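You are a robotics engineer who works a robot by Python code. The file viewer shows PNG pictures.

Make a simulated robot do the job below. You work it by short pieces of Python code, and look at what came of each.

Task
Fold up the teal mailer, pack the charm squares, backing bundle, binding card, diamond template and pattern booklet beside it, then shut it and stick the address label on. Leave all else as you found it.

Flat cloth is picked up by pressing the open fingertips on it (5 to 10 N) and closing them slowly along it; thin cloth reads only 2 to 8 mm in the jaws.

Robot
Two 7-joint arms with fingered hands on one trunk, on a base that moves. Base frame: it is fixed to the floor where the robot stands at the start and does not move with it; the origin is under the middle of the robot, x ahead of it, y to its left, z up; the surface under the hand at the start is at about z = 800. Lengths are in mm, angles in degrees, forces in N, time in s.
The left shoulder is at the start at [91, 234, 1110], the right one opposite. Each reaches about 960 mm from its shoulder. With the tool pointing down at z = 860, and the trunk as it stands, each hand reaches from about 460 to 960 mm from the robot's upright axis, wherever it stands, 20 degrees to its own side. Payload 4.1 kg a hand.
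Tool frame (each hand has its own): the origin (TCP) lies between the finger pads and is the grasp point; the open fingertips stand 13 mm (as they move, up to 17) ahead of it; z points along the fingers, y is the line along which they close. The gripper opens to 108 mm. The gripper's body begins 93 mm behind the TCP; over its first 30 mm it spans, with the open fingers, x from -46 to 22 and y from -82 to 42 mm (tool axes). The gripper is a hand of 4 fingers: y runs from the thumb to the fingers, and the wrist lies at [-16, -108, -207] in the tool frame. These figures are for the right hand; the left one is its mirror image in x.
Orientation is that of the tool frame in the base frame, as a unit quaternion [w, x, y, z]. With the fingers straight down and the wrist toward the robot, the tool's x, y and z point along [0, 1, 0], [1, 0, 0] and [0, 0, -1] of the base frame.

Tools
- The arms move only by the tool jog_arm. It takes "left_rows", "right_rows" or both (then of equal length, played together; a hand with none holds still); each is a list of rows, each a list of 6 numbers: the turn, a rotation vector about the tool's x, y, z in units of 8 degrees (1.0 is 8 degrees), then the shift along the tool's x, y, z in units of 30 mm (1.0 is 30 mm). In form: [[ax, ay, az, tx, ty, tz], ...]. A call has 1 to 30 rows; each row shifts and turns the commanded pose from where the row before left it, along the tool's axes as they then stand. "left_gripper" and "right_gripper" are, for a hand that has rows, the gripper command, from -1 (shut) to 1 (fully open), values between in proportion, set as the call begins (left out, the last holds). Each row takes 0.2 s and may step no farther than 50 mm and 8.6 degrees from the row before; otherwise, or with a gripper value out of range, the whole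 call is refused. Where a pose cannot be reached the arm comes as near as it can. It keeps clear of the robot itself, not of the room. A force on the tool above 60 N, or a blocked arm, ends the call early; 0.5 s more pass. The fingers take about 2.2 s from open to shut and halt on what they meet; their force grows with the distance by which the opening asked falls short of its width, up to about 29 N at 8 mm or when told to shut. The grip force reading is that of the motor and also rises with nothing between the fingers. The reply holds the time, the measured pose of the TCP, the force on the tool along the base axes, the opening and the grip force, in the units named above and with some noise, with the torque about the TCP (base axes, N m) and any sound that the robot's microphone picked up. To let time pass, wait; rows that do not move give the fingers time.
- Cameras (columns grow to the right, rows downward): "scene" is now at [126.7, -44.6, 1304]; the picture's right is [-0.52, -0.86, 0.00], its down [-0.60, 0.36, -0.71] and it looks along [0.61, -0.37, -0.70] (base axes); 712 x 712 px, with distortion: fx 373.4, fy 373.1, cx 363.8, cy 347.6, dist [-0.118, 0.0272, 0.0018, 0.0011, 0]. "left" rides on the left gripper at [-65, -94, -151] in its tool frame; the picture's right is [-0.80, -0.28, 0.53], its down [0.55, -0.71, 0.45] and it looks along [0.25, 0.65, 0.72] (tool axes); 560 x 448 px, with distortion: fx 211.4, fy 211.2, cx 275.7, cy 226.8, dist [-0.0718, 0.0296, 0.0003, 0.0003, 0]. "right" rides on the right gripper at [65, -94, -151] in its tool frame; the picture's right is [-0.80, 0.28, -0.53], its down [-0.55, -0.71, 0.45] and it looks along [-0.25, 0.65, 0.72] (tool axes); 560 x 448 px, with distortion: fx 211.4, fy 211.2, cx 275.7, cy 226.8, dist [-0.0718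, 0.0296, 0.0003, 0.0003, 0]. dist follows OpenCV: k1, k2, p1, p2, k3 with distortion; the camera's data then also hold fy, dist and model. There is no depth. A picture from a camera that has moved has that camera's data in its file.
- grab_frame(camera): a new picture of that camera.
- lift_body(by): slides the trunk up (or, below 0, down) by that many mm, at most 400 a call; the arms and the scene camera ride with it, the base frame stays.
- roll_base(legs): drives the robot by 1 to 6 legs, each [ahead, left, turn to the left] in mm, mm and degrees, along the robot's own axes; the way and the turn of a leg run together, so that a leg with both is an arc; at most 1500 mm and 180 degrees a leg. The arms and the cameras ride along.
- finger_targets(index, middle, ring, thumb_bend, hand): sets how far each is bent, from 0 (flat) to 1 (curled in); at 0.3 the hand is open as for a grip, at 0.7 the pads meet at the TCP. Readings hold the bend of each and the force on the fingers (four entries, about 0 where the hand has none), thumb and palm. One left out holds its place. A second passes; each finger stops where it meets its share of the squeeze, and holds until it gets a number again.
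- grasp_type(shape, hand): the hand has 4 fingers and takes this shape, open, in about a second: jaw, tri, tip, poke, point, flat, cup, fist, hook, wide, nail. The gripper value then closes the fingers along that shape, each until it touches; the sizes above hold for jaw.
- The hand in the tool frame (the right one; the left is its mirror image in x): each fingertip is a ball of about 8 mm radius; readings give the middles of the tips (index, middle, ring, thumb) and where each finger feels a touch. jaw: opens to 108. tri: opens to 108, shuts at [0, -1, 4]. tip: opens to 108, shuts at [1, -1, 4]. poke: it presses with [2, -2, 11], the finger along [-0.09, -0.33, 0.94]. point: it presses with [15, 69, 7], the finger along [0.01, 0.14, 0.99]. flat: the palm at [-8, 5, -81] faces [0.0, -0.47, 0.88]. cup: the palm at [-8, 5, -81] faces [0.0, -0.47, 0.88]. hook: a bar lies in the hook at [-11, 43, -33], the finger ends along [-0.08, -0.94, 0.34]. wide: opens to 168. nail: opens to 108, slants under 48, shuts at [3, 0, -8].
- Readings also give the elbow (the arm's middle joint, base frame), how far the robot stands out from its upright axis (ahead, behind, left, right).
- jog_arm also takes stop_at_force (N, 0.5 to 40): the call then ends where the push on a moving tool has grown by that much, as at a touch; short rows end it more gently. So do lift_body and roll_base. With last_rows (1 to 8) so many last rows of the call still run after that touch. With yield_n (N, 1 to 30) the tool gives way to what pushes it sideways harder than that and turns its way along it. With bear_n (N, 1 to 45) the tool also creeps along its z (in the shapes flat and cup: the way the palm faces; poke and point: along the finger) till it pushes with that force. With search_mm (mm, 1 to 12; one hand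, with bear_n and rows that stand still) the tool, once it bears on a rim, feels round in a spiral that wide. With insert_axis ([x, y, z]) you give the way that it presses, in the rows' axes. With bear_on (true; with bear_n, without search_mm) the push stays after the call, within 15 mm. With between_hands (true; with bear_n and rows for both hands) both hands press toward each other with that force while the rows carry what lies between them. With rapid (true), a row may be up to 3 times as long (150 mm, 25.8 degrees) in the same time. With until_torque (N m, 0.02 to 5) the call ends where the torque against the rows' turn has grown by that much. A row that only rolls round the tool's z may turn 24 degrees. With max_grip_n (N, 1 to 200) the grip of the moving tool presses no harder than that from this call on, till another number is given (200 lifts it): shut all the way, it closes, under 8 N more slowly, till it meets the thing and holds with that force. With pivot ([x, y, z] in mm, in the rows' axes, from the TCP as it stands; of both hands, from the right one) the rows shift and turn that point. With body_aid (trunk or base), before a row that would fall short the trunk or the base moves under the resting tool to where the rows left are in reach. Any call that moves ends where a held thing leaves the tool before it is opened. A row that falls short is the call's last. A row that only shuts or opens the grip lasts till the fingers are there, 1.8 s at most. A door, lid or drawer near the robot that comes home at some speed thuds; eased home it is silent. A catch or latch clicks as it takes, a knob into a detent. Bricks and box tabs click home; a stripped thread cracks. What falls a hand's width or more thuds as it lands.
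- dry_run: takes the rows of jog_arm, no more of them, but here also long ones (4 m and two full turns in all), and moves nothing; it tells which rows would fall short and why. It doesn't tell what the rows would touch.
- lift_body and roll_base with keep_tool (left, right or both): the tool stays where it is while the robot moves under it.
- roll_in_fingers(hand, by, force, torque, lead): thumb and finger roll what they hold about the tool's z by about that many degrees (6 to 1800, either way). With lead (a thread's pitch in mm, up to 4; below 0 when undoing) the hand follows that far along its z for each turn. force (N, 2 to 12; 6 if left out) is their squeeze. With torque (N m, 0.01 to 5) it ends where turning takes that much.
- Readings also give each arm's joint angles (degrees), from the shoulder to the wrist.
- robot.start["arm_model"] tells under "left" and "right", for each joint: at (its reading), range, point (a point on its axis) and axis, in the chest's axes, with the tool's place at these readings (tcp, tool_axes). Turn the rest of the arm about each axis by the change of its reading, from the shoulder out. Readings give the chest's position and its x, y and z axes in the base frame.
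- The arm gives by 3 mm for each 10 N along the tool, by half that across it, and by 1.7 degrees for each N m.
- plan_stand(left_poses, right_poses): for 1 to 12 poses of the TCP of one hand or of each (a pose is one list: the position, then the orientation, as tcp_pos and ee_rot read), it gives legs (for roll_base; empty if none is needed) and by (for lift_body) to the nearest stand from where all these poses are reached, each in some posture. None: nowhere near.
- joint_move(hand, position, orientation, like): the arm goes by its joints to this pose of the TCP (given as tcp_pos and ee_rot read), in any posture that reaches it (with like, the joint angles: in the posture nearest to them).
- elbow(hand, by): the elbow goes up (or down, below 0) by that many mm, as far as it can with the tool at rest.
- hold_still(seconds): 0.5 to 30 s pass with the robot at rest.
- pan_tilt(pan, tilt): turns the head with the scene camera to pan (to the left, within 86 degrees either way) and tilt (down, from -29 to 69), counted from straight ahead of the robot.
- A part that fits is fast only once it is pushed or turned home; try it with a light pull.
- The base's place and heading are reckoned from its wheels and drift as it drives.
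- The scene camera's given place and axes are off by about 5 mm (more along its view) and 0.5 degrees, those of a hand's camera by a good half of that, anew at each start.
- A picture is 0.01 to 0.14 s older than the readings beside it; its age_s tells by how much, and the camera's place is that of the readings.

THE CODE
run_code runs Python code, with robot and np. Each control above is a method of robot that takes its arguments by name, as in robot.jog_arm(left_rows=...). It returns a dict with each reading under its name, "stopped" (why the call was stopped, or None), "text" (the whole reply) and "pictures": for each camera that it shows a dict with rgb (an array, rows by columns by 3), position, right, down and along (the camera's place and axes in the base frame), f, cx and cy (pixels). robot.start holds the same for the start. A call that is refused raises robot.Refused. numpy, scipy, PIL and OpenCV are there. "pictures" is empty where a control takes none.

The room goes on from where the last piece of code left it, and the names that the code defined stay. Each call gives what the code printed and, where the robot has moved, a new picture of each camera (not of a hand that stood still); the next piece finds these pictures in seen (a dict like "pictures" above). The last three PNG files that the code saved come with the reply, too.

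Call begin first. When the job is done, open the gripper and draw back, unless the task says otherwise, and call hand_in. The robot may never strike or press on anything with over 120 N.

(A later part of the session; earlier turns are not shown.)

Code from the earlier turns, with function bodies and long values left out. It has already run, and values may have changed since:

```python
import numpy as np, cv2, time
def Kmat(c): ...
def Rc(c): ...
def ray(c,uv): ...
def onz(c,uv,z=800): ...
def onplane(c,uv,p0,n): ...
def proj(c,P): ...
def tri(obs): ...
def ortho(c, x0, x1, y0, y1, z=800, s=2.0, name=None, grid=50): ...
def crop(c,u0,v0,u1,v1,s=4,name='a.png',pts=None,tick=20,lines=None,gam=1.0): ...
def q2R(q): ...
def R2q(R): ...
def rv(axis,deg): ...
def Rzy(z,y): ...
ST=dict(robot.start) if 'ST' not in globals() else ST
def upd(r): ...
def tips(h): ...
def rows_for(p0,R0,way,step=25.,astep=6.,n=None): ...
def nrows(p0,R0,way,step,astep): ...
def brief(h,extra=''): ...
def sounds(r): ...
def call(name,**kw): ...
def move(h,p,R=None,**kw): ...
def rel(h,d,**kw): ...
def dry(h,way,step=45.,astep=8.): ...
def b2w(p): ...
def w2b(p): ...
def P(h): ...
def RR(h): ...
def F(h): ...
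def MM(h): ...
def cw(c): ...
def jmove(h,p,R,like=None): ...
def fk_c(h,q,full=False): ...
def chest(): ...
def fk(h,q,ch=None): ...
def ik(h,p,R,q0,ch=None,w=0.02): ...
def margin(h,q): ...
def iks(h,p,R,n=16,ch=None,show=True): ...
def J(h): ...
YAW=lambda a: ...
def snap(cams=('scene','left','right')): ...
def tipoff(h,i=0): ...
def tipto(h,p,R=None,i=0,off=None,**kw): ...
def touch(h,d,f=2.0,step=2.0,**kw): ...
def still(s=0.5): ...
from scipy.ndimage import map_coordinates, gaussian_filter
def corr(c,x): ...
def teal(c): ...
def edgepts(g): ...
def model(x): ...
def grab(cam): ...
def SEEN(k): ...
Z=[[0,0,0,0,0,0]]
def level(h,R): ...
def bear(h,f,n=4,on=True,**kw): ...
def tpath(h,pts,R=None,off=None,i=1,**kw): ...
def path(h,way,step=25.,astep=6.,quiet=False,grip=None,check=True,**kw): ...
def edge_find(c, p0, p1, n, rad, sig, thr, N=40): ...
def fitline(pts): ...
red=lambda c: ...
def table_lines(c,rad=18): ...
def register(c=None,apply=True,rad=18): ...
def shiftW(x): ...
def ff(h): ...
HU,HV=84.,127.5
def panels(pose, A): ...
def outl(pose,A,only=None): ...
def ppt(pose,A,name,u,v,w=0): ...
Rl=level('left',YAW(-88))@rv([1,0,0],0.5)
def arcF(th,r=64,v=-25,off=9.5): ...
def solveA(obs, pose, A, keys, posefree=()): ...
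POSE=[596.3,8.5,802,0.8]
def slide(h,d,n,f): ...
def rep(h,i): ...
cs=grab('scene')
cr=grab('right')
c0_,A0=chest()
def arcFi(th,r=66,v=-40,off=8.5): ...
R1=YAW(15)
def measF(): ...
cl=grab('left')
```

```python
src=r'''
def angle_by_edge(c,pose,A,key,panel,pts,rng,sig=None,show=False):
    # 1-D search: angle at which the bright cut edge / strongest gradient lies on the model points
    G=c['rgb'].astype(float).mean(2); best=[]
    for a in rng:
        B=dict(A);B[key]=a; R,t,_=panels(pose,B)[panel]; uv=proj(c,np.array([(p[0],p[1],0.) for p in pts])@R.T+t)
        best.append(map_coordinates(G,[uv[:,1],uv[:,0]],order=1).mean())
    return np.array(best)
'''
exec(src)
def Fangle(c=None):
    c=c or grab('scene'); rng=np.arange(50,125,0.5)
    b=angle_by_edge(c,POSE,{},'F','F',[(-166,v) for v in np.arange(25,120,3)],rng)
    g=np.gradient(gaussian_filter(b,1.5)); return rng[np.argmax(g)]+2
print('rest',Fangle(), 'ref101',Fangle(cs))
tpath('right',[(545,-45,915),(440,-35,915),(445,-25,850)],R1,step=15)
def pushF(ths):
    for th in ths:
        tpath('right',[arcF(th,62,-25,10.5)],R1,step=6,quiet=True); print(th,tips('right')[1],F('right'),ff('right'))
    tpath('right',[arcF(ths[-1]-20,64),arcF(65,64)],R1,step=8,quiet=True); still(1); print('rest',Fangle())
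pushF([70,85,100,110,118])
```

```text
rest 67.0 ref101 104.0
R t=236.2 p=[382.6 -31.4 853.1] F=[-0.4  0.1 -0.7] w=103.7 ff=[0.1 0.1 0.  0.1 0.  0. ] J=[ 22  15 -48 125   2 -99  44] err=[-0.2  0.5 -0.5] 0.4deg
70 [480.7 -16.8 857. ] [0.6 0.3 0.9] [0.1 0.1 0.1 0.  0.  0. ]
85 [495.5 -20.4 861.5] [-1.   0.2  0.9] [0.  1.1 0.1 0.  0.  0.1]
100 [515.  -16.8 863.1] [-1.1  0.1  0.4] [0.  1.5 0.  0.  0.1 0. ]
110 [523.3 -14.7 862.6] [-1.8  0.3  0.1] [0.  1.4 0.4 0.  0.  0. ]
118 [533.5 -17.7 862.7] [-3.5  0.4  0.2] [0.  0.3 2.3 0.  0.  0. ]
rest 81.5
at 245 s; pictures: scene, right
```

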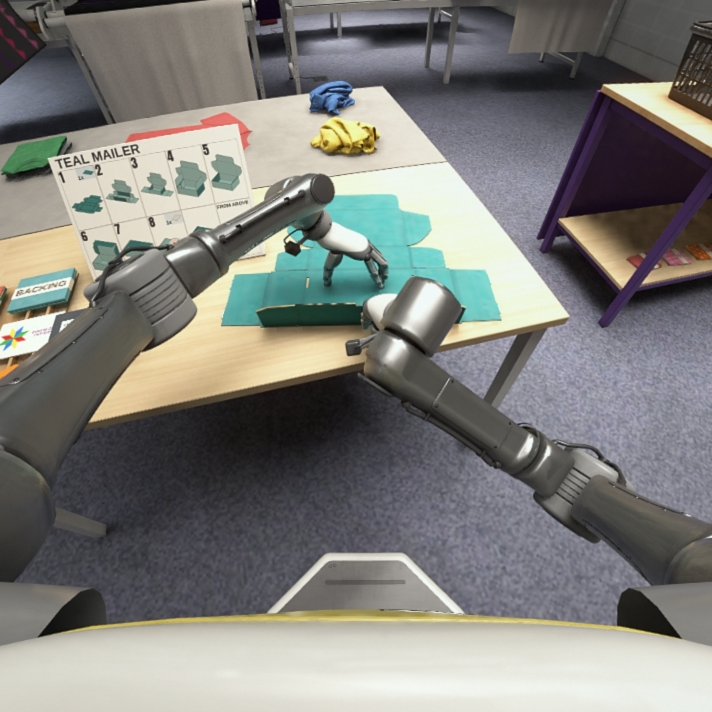

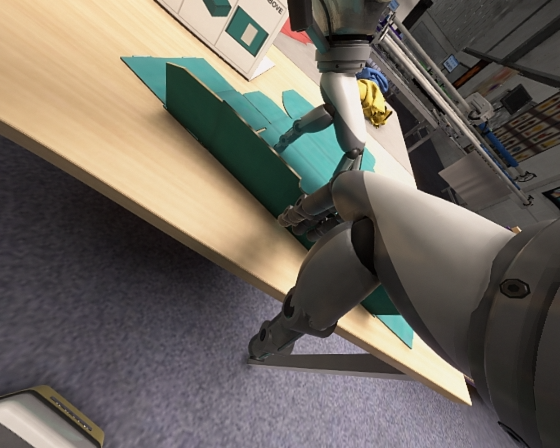

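```python
pushF([85,105,118,127])
tpath('right',[(450,-60,900),(470,-200,960)],[R1,YAW(45)],step=20)
cs=grab('scene');cl=grab('left');print(Fangle(cs))
crop(cs,200,180,520,400,4,'b.png',lines=outl(POSE,{'F':89}))
crop(cl,200,40,560,448,2.5,'a.png',lines=[outl(POSE,{'F':a},['F'])[0][1:3] for a in(85,90,95,100)],tick=50)
```

```text
85 [496.5 -15.7 860.4] [-1.1  0.8  0.4] [0.1 0.7 0.1 0.1 0.  0. ]
105 [519.4 -21.5 862.9] [-2.1  0.1 -1.7] [0.  1.5 0.1 0.1 0.  0.1]
118 [530.7 -15.7 861.2] [-3.  -0.2  0. ] [0.  0.8 1.7 0.  0.  0.1]
127 [542.7 -17.7 857.1] [-4.6  1.4  0.9] [0.1 0.1 4.  0.  0.1 0. ]
rest 88.0
R t=258.5 p=[ 419.7 -239.   962.1] F=[ 0.2 -0.1 -0.6] w=103.9 ff=[0.1 0.  0.  0.  0.1 0. ] J=[ 22  42 -10 132  59 -92   6] err=[ 0.3 -2.8 -2.1] 0.5deg
88.0
at 259 s; pictures: scene, right, b.png, a.png
```

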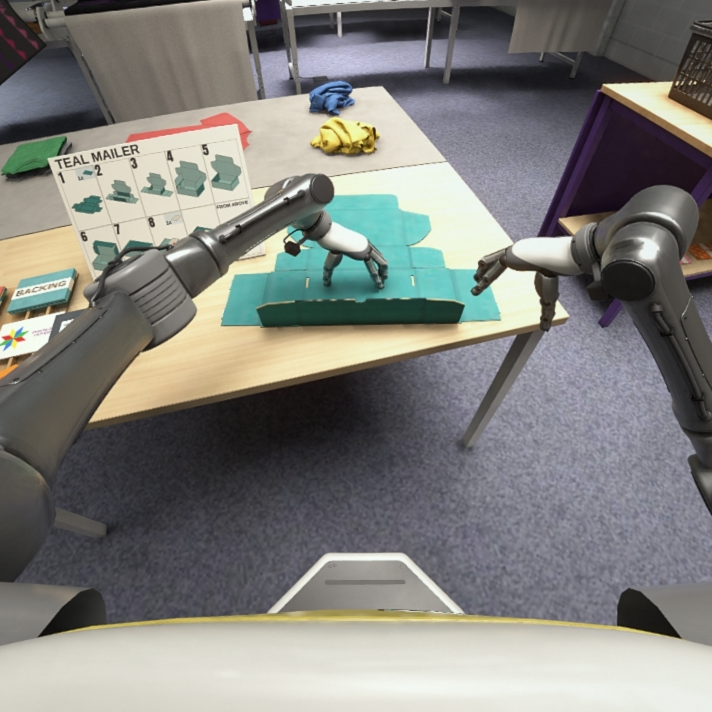

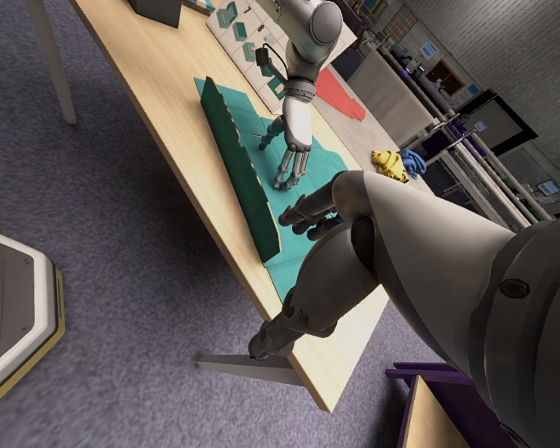

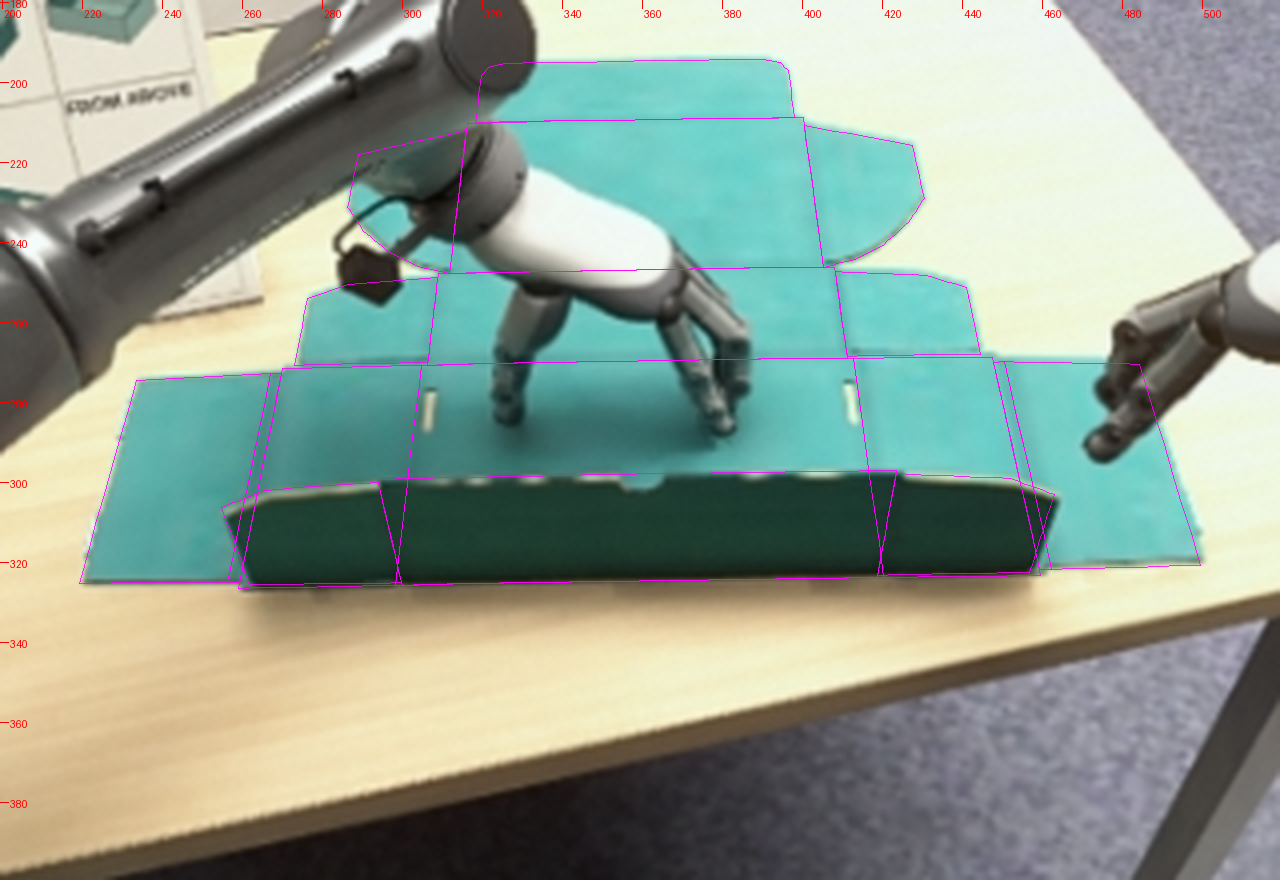

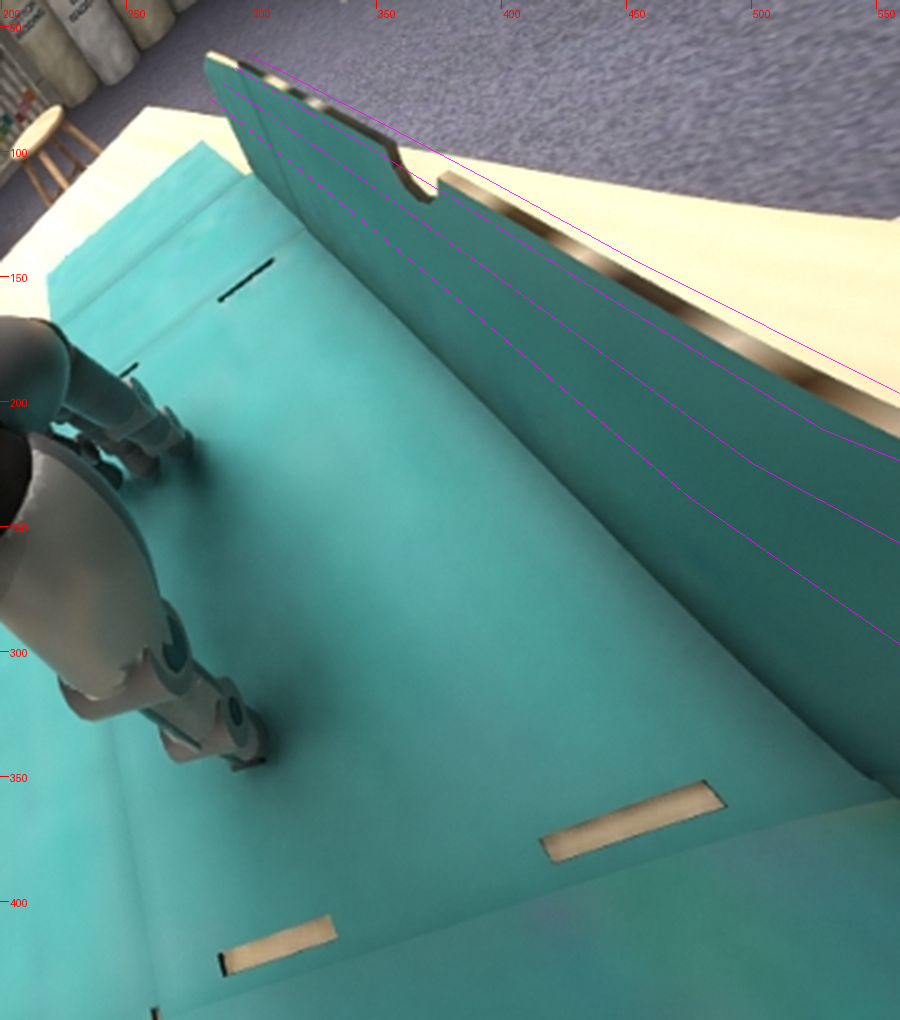

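```python
rel('left',[0,0,150],step=20)
move('left',[350,60,970],Rl)
move('right',[400,-200,980],YAW(45))
r=call('roll_base',legs=[[270,0,0]])
r=call('pan_tilt',pan=0,tilt=55); still()
cs=grab('scene'); register(cs); cs=grab('scene')
print(ST['stands out'],chest()[0]); brief('left');brief('right')
ortho(cs,400,1070,-350,350,802,1.6,'a.png',50)
```

```text
L t=263.0 p=[623.9  19.8 956.2] F=[-0.3 -0.1  0.1] w=108.0 ff=[0.  0.1 0.  0.1 0.1 0. ] J=[ 71  27 -51  66  94 -72 -44] err=[-0.5 -2.8 -8.3] 0.0deg
L t=266.1 p=[350.9  61.  968.7] F=[-0.1  0.1  0. ] w=108.0 ff=[0.1 0.1 0.  0.1 0.  0.1] J=[ 53  53 -51 134  80 -66  -3] err=[ 0.9  1.  -1.3] 0.2deg
R t=267.6 p=[ 396.5 -199.8  979.3] F=[-0.  -0.1 -0.4] w=103.9 ff=[0.  0.  0.1 0.  0.  0. ] J=[ 25  41 -14 138  57 -97  14] err=[-3.5  0.2 -0.7] 0.4deg
register 51 29 [-0.46, -0.3, -0.25] med 0.30
[595.0, 289.0, 559.0, 547.0] [ 153.5    0.5 1213.9]
L t=271.7 p=[620.8  60.2 969.1] F=[0.2 0.1 0.5] w=108.0 ff=[0.  0.  0.1 0.1 0.  0. ] J=[ 53  53 -51 134  80 -66  -3] 
R t=271.7 p=[ 666.1 -199.8  980.4] F=[-0.2 -0.2  0. ] w=103.9 ff=[0.1 0.  0.  0.  0.1 0.1] J=[ 26  41 -14 138  57 -97  14]
at 272 s; pictures: scene, right, left, a.png
```

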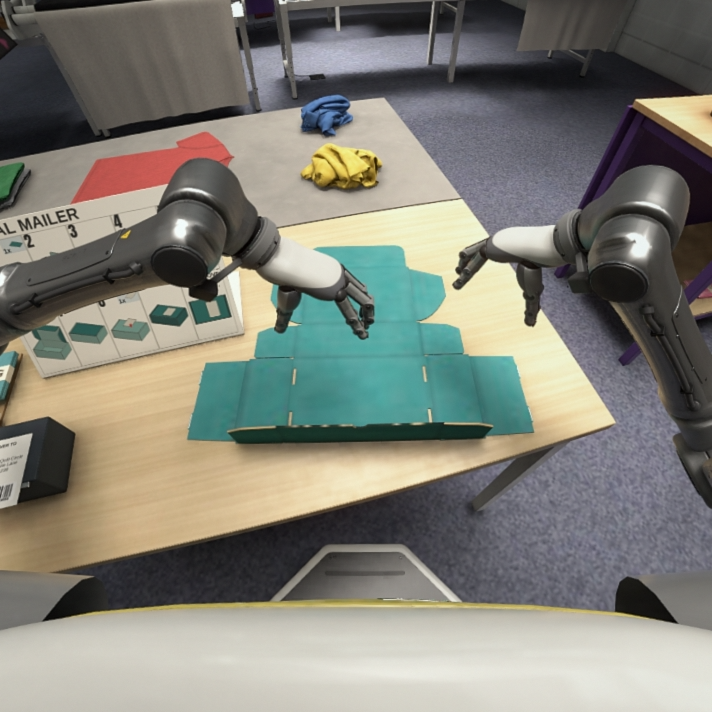

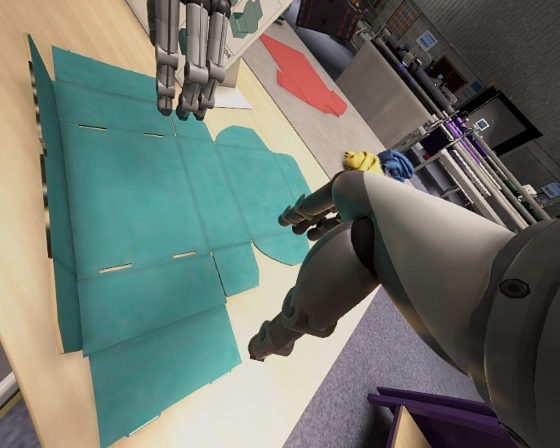

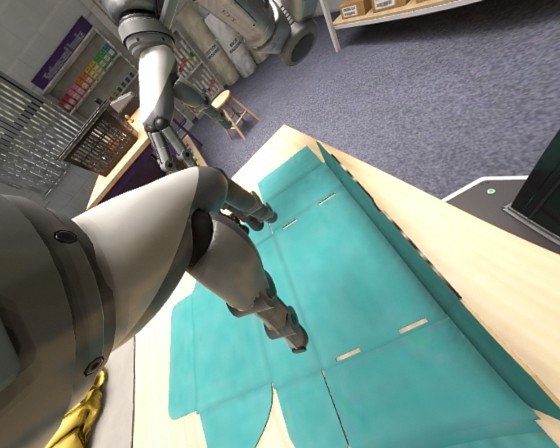

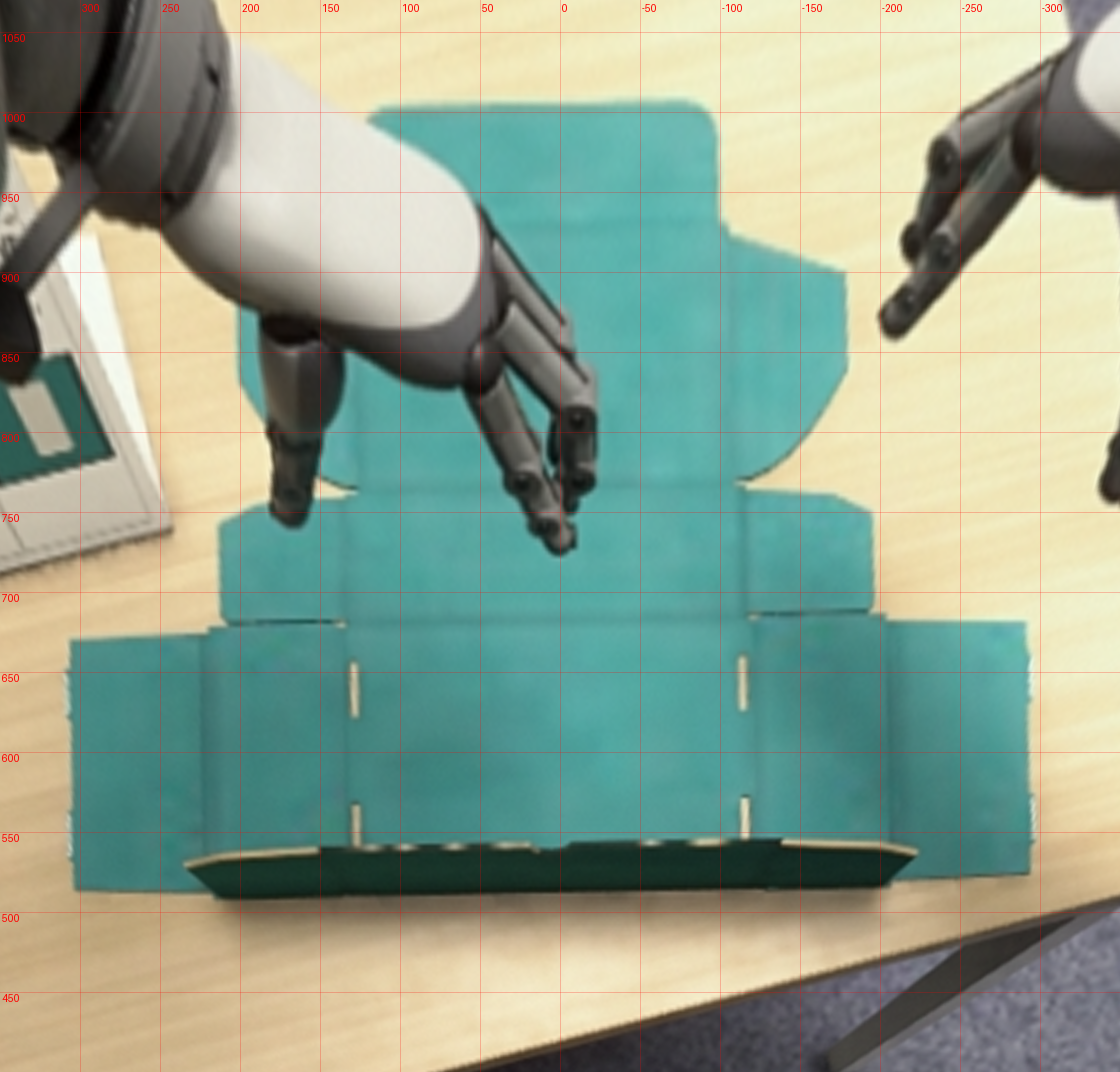

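```python
POSE=[597.5,7.5,802,1.0]
Rl=level('left',YAW(-88))@rv([1,0,0],0.5)
move('left',[600,35,900],Rl); move('left',[600,35,820],Rl,step=15); bear('left',14)
print('L elbow',b2w(ST['left_elbow']))
move('right',[780,-130,930],YAW(25))
r=call('grasp_type',shape='nail',hand='right')
r=call('jog_arm',right_rows=Z*8,right_gripper=-0.3)
print(ST['right_fingertips'],ST['right_bend'])
r=call('finger_targets',hand='right',thumb_bend=0.0); still(1)
print(ST['right_fingertips'],ST['right_bend'])
```

```text
L t=273.5 p=[600.7  34.5 900.7] F=[-0.4 -0.5  0.5] w=108.0 ff=[0.  0.  0.  0.1 0.  0. ] J=[ 47  47 -58 134  67 -65  -1] err=[ 0.7 -0.5  0.7] 0.3deg
L t=275.1 p=[600.4  34.4 820.1] F=[ 0.4 -0.6  0.8] w=108.0 ff=[0.  0.1 0.1 0.1 0.1 0. ] J=[ 40  44 -63 127  60 -59  -8] err=[ 0.4 -0.6  0.1] 0.4deg
L t=276.2 p=[600.3  34.9 813. ] F=[-0.1  2.5 13.3] w=104.6 ff=[ 0.2 11.   0.1  0.   2.6  0.1] J=[ 39  44 -63 126  60 -58  -9] 
L elbow [ 468.1  460.2 1010.9]
R t=278.5 p=[ 781.1 -129.8  931.1] F=[ 0.4  0.4 -0.9] w=103.9 ff=[0.  0.  0.  0.  0.  0.1] J=[ 35  28 -29 117  32 -92  27] err=[1.1 0.2 1.1] 0.4deg
[[0.5, 25.8, -8.5], [-10.3, -4.8, -51.4], [-26.1, -8.2, -59.3], [-0.7, -28.4, -9.2]] [0.63, 0.93, 0.95, 0.3]
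[[0.5, 25.8, -8.5], [-10.3, -4.8, -51.4], [-26.1, -8.2, -59.3], [-10.0, -81.6, -7.5]] [0.63, 0.93, 0.95, 0.03]
at 285 s; pictures: scene, right, left
```

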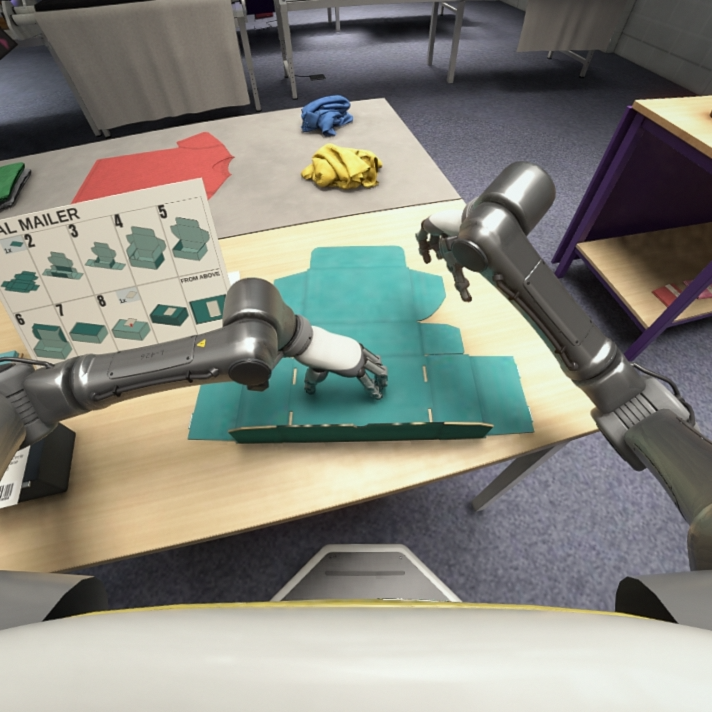

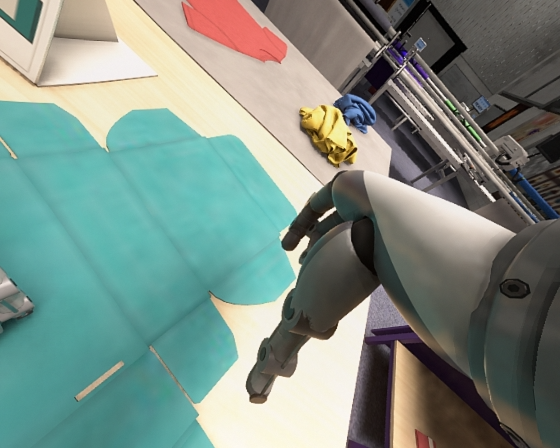

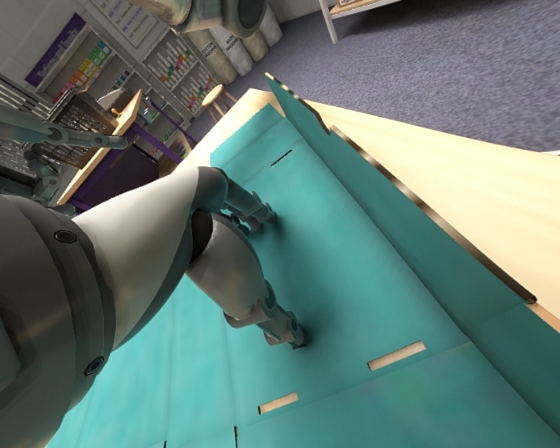

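```python
R1=YAW(8)@rv([1,0,0],4); o=tipoff('right',0)
p=ppt(POSE,{},'base',407+16,-45,0)
pts=[(p[0]-40,p[1]-20,880),(p[0],p[1],835),(p[0],p[1],816)]
r=dry('right',[(np.array(q,float)-R1@o,R1) for q in pts])
if 'every row' in r['text']:
    tpath('right',pts[:2],R1,i=0,step=20); tpath('right',pts[2:],R1,i=0,step=8)
    bear('right',3,n=8,on=False); rep('right',0); print(tips('right'))
    for k in range(8):
        slide('right',[-3,0,0],2,3); rep('right',0)
        if F('right')[0]>4: break
```

```text
every row is in reach
right fingertips at the last pose, as now bent (base frame): [[642.0, -913.0, 815.0], [613.0, -910.0, 860.0], [602.0, -924.0, 869.0], [541.0, -873.0, 822.0]]
R t=289.0 p=[996.5 -33.5 828.4] F=[-0.5  0.2 -0.8] w=95.1 ff=[0. 0. 0. 0. 0. 0.] J=[ 64   4 -38  38  26 -58  31] err=[1.2 0.8 0.1] 0.4deg
R t=290.0 p=[992.8 -37.3 808.5] F=[-0.3  0.2 -0.3] w=95.1 ff=[0.  0.1 0.1 0.  0.  0. ] J=[ 63   4 -39  36  26 -56  31] err=[-1.3 -1.8 -1.5] 0.6deg
R t=291.9 p=[993.4 -37.4 801.8] F=[ 0.1 -0.3  2.9] w=94.7 ff=[2.7 0.1 0.  0.  0.  0. ] J=[ 63   3 -39  34  26 -55  31] 
[1019.3  -32.4  808.4] [ 0.1 -0.3  2.9] [2.7 0.1 0.  0.  0.  0. ] [4.1, 24.4, 0.9]
[[1019.3  -32.4  808.4]
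 [ 993.3  -47.4  853.5]
 [ 992.6  -63.3  861.7]
 [ 912.7  -58.1  816.4]]
[1017.2  -31.2  808.7] [1.3 0.7 4.1] [3.6 0.  0.1 0.  0.  0. ] [4.3, 25.3, 0.8]
[1014.6  -31.6  810. ] [ 1.2 -0.5  4.2] [3.8 0.  0.1 0.1 0.  0.1] [3.7, 24.9, 1.1]
[1011.   -32.2  809.6] [ 2.  -0.8  4.6] [4.4 0.1 0.  0.  0.  0.1] [4.7, 23.7, -0.3]
[1011.6  -33.4  810.7] [ 3.3 -0.3  3.1] [4.2 0.  0.1 0.  0.1 0.1] [2.3, 25.8, -0.3]
[1011.   -32.4  807.6] [4.2 1.6 3.7] [6.1 0.  0.  0.1 0.  0. ] [1.1, 27.9, -1.2]
at 296 s; pictures: scene, right
```

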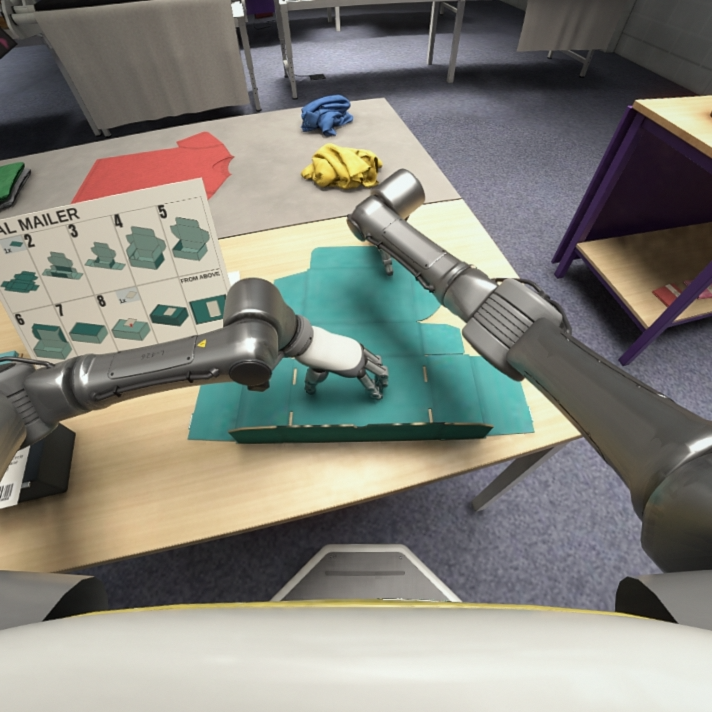

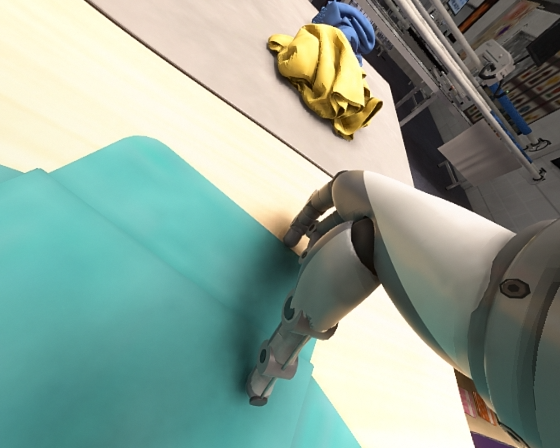

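```python
src=r'''
def arc_follow(h,i,hp,ax,steps,ft=5.,gain=0.35,rot=0.,off=(0,0,-9),lost=1.2,verbose=True):
    ax=np.array(ax,float);ax/=np.linalg.norm(ax); nl=0
    for da in steps:
        p=tips(h)[i]+np.array(off,float); d=p-hp; d-=ax*(d@ax); r=np.linalg.norm(d); e=d/r
        fr=F(h)@e; dr=np.clip(gain*(fr-ft),-1.5,1.5)
        dp=rv(ax,da)@(e*(r+dr))-d
        Rn=rv(ax,da*rot)@RR(h); o=tipoff(h,i)
        path(h,[(P(h)+dp+RR(h)@o-Rn@o,Rn)],step=5,astep=3,quiet=True)
        p=tips(h)[i]+np.array(off,float); d=p-hp; d-=ax*(d@ax); e=d/np.linalg.norm(d)
        if verbose: print('ang %.1f r %.1f Fr %.1f Ft %.1f'%(np.degrees(np.arccos(np.clip(np.hypot(e[0],e[1]),-1,1))),np.linalg.norm(d),F(h)@e,F(h)@np.cross(ax,e)),ff(h),ST.get(h+'_touch',[None]*4)[i],ff('left' if h=='right' else 'right'))
        if ff(h)[[0,1,2,4][i]]<lost: print('LOST'); return False
    return True
'''
exec(src); open('/workdir/h8.py','a').write(src)
hpB=ppt(POSE,{},'base',HU,0); axB=rv([0,0,1],POSE[3])@np.array([0,-1,0.])
slide('right',[-1.5,0,0],1,3); rep('right',0)
arc_follow('right',0,hpB,axB,[0.5,0.6,1,1.5,2,2.5,3,3])
```

```text
[1009.3  -31.5  810.4] [4.9 0.9 4.5] [6.7 0.  0.  0.1 0.  0. ] [1.7, 30.0, 0.4]
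ang 0.2 r 327.2 Fr 4.6 Ft 1.2 [5.8 0.  0.  0.  0.1 0. ] [0.4, 29.5, 1.0] [ 0.1 10.7  0.1  0.   3.   0.1]
ang 0.1 r 326.4 Fr 4.5 Ft -0.0 [4.9 0.  0.  0.  0.1 0.1] [2.1, 30.3, 1.9] [ 0.  11.3  0.   0.1  2.9  0. ]
ang 1.2 r 326.0 Fr 5.4 Ft -1.0 [5.  0.  0.  0.  0.1 0. ] [2.0, 30.6, 2.8] [0.  9.1 0.  0.  4.3 0. ]
ang 2.6 r 326.7 Fr 4.5 Ft -1.4 [5.2 0.  0.1 0.  0.1 0. ] [2.7, 31.5, 2.7] [ 0.  10.8  0.   0.   2.8  0. ]
ang 4.5 r 326.5 Fr 4.6 Ft -0.3 [4.6 0.1 0.1 0.  0.  0.1] [2.8, 31.6, 2.7] [ 0.  10.9  0.   0.   3.2  0. ]
ang 7.3 r 326.8 Fr 5.0 Ft 0.2 [5.  0.  0.  0.  0.1 0. ] [2.9, 30.9, 2.0] [ 0.  10.8  0.   0.   3.4  0. ]
ang 10.0 r 325.2 Fr 5.9 Ft -0.5 [4.4 0.1 0.  0.  0.  0. ] [3.8, 30.9, 2.6] [ 0.  10.5  0.   0.   3.5  0.1]
ang 13.4 r 324.0 Fr 4.1 Ft -0.7 [4. 0. 0. 0. 0. 0.] [4.1, 30.9, 2.1] [ 0.1 10.5  0.   0.   3.6  0. ]
at 304 s; pictures: scene, right
```

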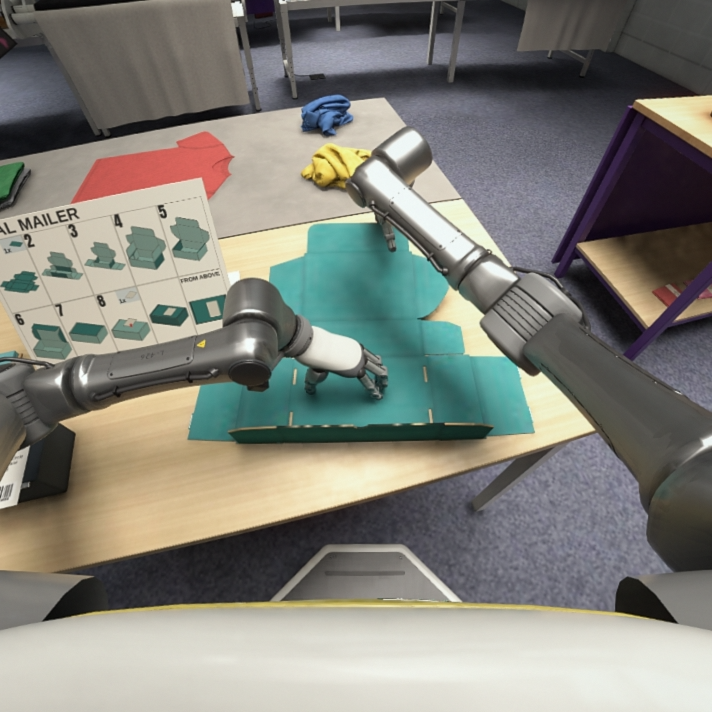

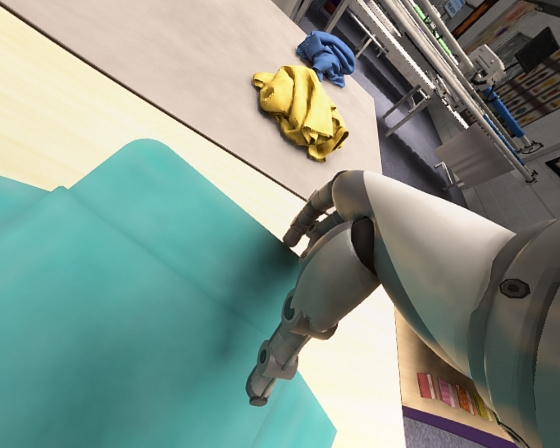

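```python
arc_follow('right',0,hpB,axB,[3]*6,ft=3.3,rot=0.3)
cs=grab('scene')
crop(cs,230,140,500,400,4,'b.png',lines=outl(POSE,{'F':89,'B':27,'lid':6},['B','lid','tuck','eBR','eBL','wL','wR']))
```

```text
ang 16.6 r 326.3 Fr 3.5 Ft -0.5 [3.4 0.1 0.  0.  0.  0. ] [4.0, 29.0, 1.9] [ 0.  10.6  0.   0.1  3.2  0. ]
ang 19.6 r 325.7 Fr 2.2 Ft -1.5 [2.7 0.1 0.1 0.  0.  0. ] [3.9, 29.0, 2.8] [ 0.  10.5  0.   0.   3.4  0. ]
ang 23.0 r 321.0 Fr -0.9 Ft 0.4 [0. 0. 0. 0. 0. 0.] [3.9, 29.0, 2.8] [0.1 9.9 0.  0.  3.3 0. ]
LOST
at 307 s; pictures: scene, right, b.png
```

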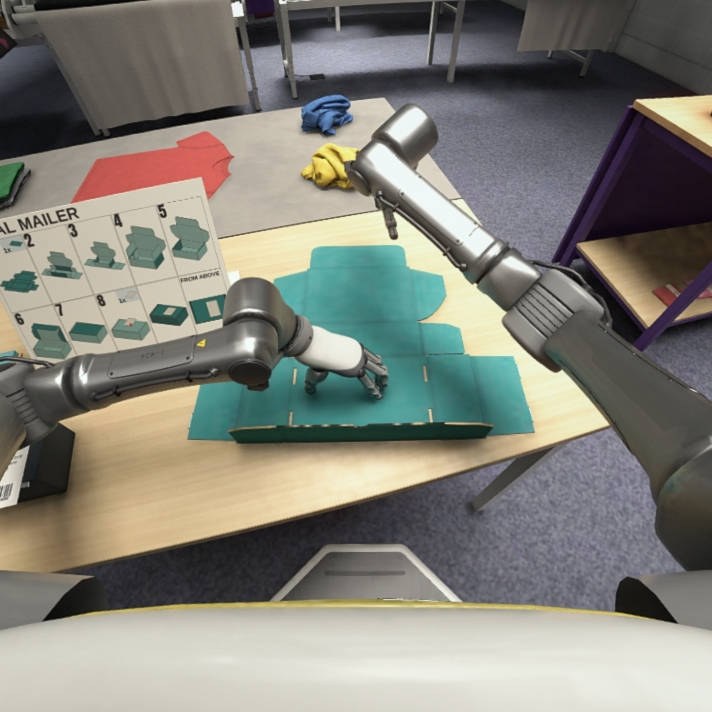

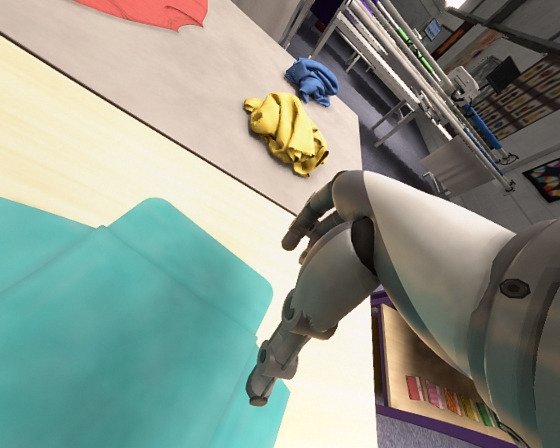

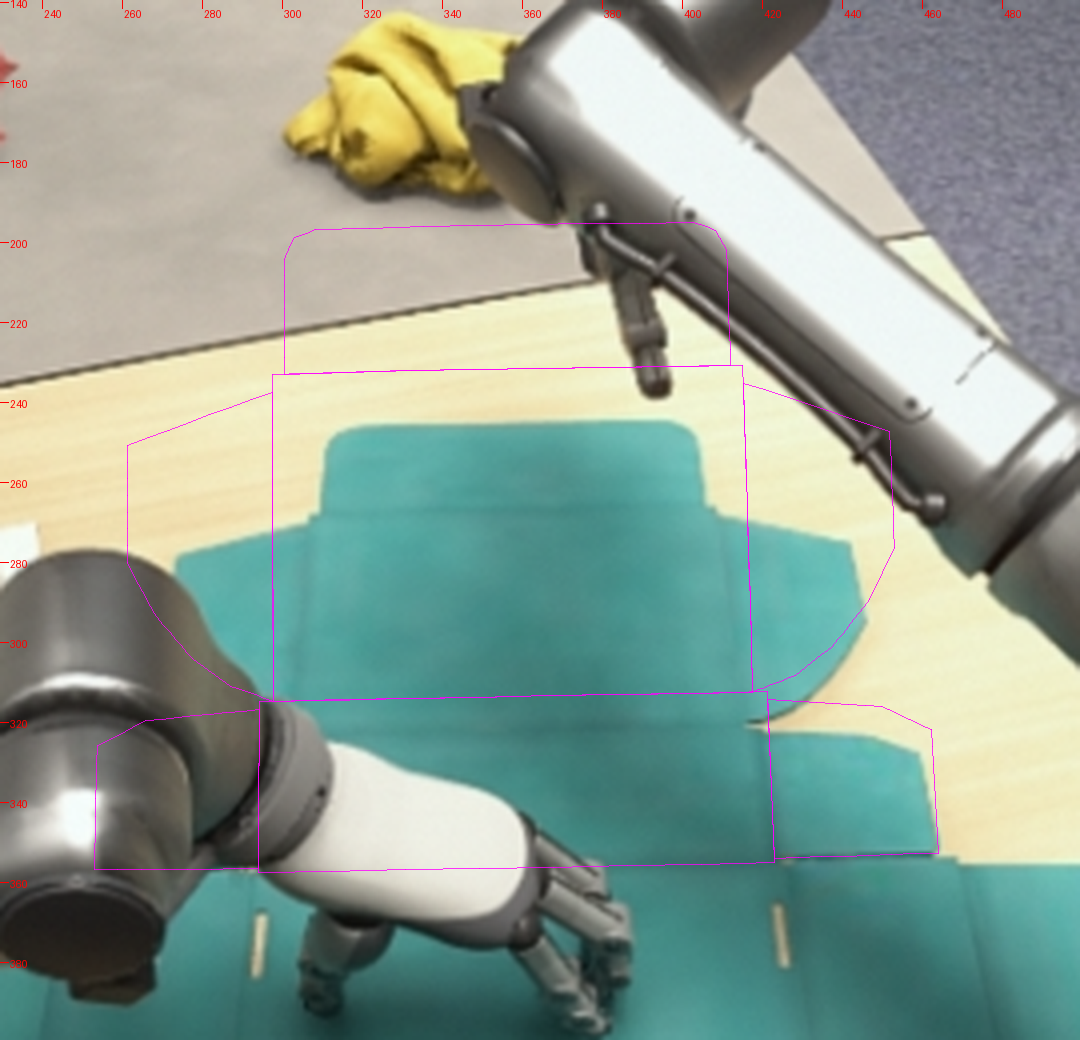

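```python
R1=YAW(8)@rv([1,0,0],4); o=tipoff('right',0)
p=ppt(POSE,{},'base',407+14,-65,0)
tpath('right',[(p[0],p[1],880),(p[0],p[1],835)],R1,i=0,step=20); tpath('right',[(p[0],p[1],816)],R1,i=0,step=8)
bear('right',3,n=8,on=False); rep('right',0); print(tips('right'))
for k in range(8):
    slide('right',[-3,0,0],2,3); rep('right',0)
    if F('right')[0]>5: break
ok=arc_follow('right',0,hpB,axB,[0.5,0.6,1,1.5,2,2.5,3,3,3,3,3,3,3],ft=5.8,rot=0.9)
cs=grab('scene')
crop(cs,230,140,500,400,4,'b.png',lines=outl(POSE,{'F':89,'B':22,'lid':7},['B','lid','tuck','eBR','eBL','wL','wR']))
```

```text
R t=309.8 p=[993.5 -54.5 829.3] F=[0.8 0.2 0.2] w=95.5 ff=[0.1 0.  0.1 0.  0.  0. ] J=[ 62   8 -39  44  28 -60  31] err=[ 0.4 -0.8  0.4] 0.2deg
R t=310.7 p=[992.1 -53.8 810.1] F=[ 0.3  0.1 -0.2] w=95.5 ff=[0. 0. 0. 0. 0. 0.] J=[ 61   7 -40  40  28 -57  31] err=[-1.  -0.   0.2] 0.2deg
R t=312.5 p=[991.8 -54.8 803. ] F=[ 0.9 -0.1  2.4] w=95.5 ff=[2.6 0.  0.  0.  0.  0. ] J=[ 61   6 -40  39  28 -56  31] 
[1018.3  -51.1  809.1] [ 0.9 -0.1  2.4] [2.6 0.  0.  0.  0.  0. ] [3.5, 23.7, 1.0]
[[1018.3  -51.1  809.1]
 [ 991.9  -65.1  854.6]
 [ 991.3  -81.1  862.8]
 [ 911.3  -76.1  817.5]]
[1015.7  -49.8  808.4] [ 1.1 -0.1  3.3] [3.3 0.  0.1 0.  0.  0.1] [4.3, 24.9, 0.8]
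[1012.3  -49.4  808.7] [1.3 0.7 2.7] [2.8 0.1 0.1 0.1 0.1 0.1] [4.0, 24.6, 0.2]
[1010.8  -50.4  808.7] [ 2.1 -0.1  3.4] [3.8 0.1 0.1 0.1 0.  0.1] [4.5, 25.2, -1.2]
[1010.   -47.4  810.4] [ 3.7 -0.4  3.6] [5.3 0.1 0.  0.1 0.  0. ] [2.2, 27.4, 0.0]
[1009.3  -49.5  809.8] [ 4.  -0.3  4.5] [6.  0.  0.  0.  0.1 0. ] [0.6, 28.9, 0.2]
[1008.3  -48.8  810.9] [5.9 0.5 3.9] [7.8 0.  0.1 0.  0.1 0.1] [0.7, 30.3, 0.0]
ang 0.6 r 326.2 Fr 6.3 Ft 2.1 [6.8 0.1 0.  0.1 0.1 0. ] [1.4, 31.0, 1.5] [ 0.  11.2  0.1  0.1  3.6  0. ]
ang 0.4 r 325.0 Fr 5.0 Ft 0.9 [4.6 0.  0.  0.1 0.  0. ] [-0.2, 32.1, 2.3] [ 0.1 10.8  0.1  0.   3.2  0.1]
ang 1.2 r 325.7 Fr 4.1 Ft 0.1 [4.4 0.1 0.  0.  0.  0. ] [1.6, 31.3, 2.1] [ 0.  10.8  0.1  0.   3.9  0.1]
ang 2.8 r 323.5 Fr 4.8 Ft -0.4 [4.8 0.  0.  0.  0.  0.1] [1.9, 31.5, 1.2] [ 0.  10.4  0.   0.1  3.8  0. ]
ang 5.1 r 316.4 Fr 0.6 Ft -0.5 [0.  0.1 0.1 0.  0.1 0. ] [1.9, 31.5, 1.2] [ 0.1 10.7  0.   0.   3.7  0. ]
LOST
at 321 s; pictures: scene, right, b.png
```

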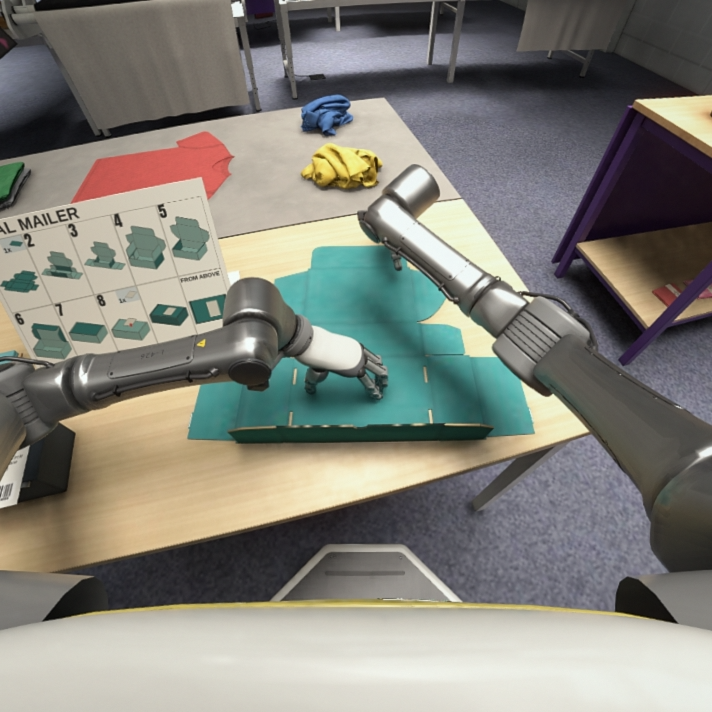

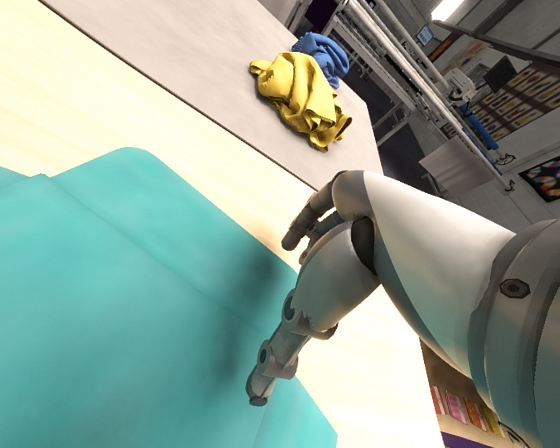

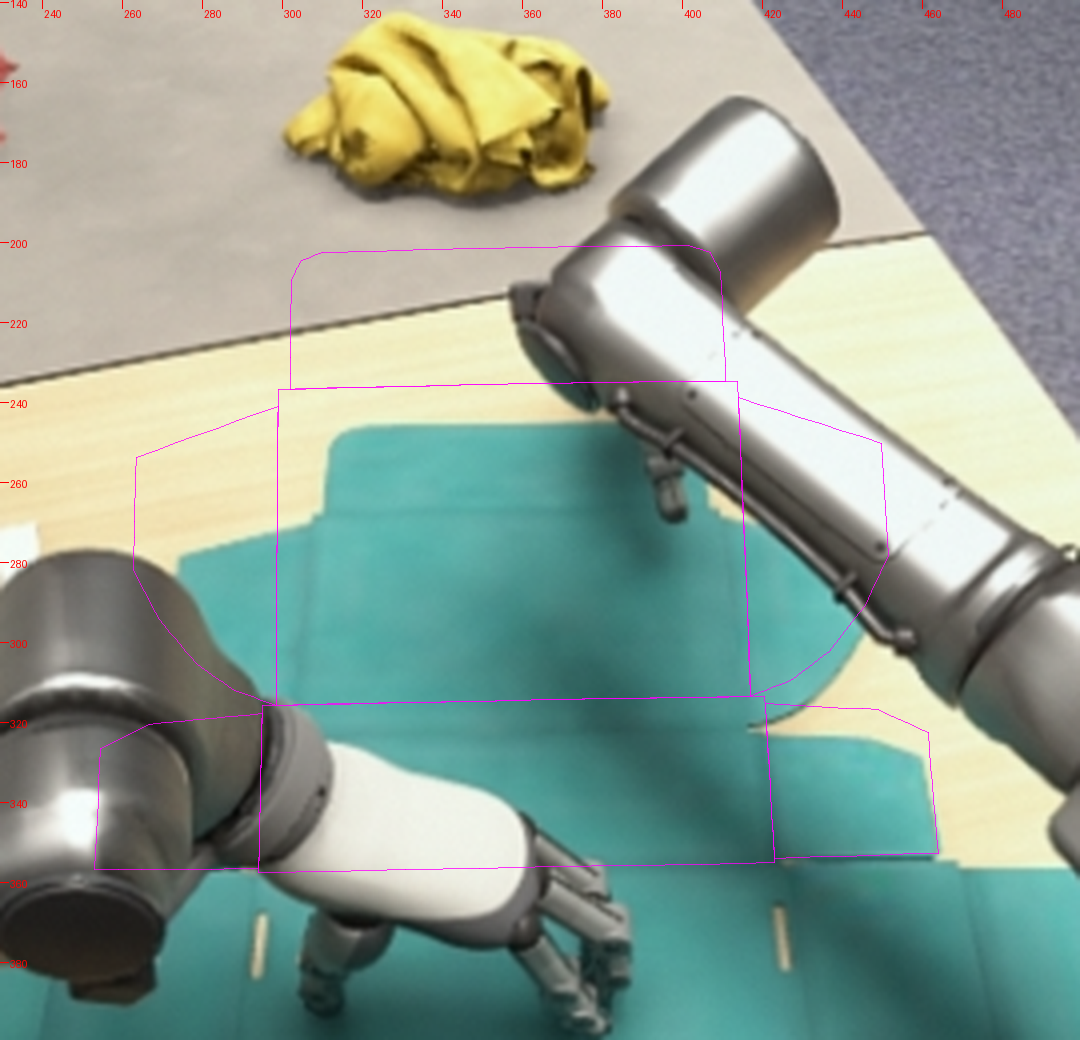

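```python
tpath('right',[(990,-50,900)],R1,i=0)
for b in(0.0,0.3,0.5,0.6,0.7,0.8):
    r=call('finger_targets',hand='right',middle=b,ring=b); still(1.5 if b==0 else 0.5); print(b,ST['right_fingertips'],ST['right_bend'])
r=call('finger_targets',hand='right',middle=0,ring=0); still(1.5); print(ST['right_fingertips'],ST['right_bend'])
cr=grab('right');cs=grab('scene')
POSE=[596.5,7.5,802,0.6]
crop(cr,0,60,400,448,2.8,'a.png',lines=outl(POSE,{'F':89},['B','lid','tuck','eBR','eBL','wL','wR']),tick=50)
crop(cs,180,220,540,460,3.4,'b.png',lines=outl(POSE,{'F':89}))
```

```text
R t=322.4 p=[963.2 -53.6 895.6] F=[-0.8 -0.2  0.2] w=95.4 ff=[0.1 0.  0.  0.1 0.  0. ] J=[ 58  12 -35  64  25 -75  34] err=[0.1 0.5 1.5] 0.4deg
0.0 [[0.4, 26.2, -8.4], [-10.7, 71.2, -5.5], [-31.6, 64.1, -14.2], [-9.8, -83.5, -9.0]] [0.63, 0.26, 0.3, 0.0]
0.3 [[0.4, 26.2, -8.4], [-9.2, 62.6, 3.4], [-27.5, 62.2, -0.3], [-9.8, -83.5, -9.0]] [0.63, 0.3, 0.3, 0.0]
0.5 [[1.3, 24.2, -7.4], [-11.0, 37.6, 3.8], [-28.0, 34.9, 1.1], [-9.8, -83.5, -9.0]] [0.66, 0.48, 0.5, 0.0]
0.6 [[1.8, 23.0, -7.7], [-11.8, 26.4, 4.9], [-27.2, 21.6, 0.8], [-9.8, -83.5, -9.0]] [0.67, 0.56, 0.6, 0.0]
0.7 [[2.6, 26.2, -8.2], [-9.8, 7.8, 4.1], [-27.0, 8.3, -0.7], [-9.8, -83.5, -9.0]] [0.64, 0.7, 0.7, 0.0]
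0.8 [[0.8, 26.7, -7.9], [-11.1, -10.4, -17.6], [-27.6, -12.7, -21.4], [-9.8, -83.5, -9.0]] [0.63, 0.8, 0.8, 0.0]
[[0.6, 25.8, -7.8], [-12.1, 108.8, -16.0], [-34.7, 102.5, -24.3], [-9.8, -83.5, -9.0]] [0.63, 0.04, 0.03, 0.0]
at 336 s; pictures: scene, right, a.png, b.png
```

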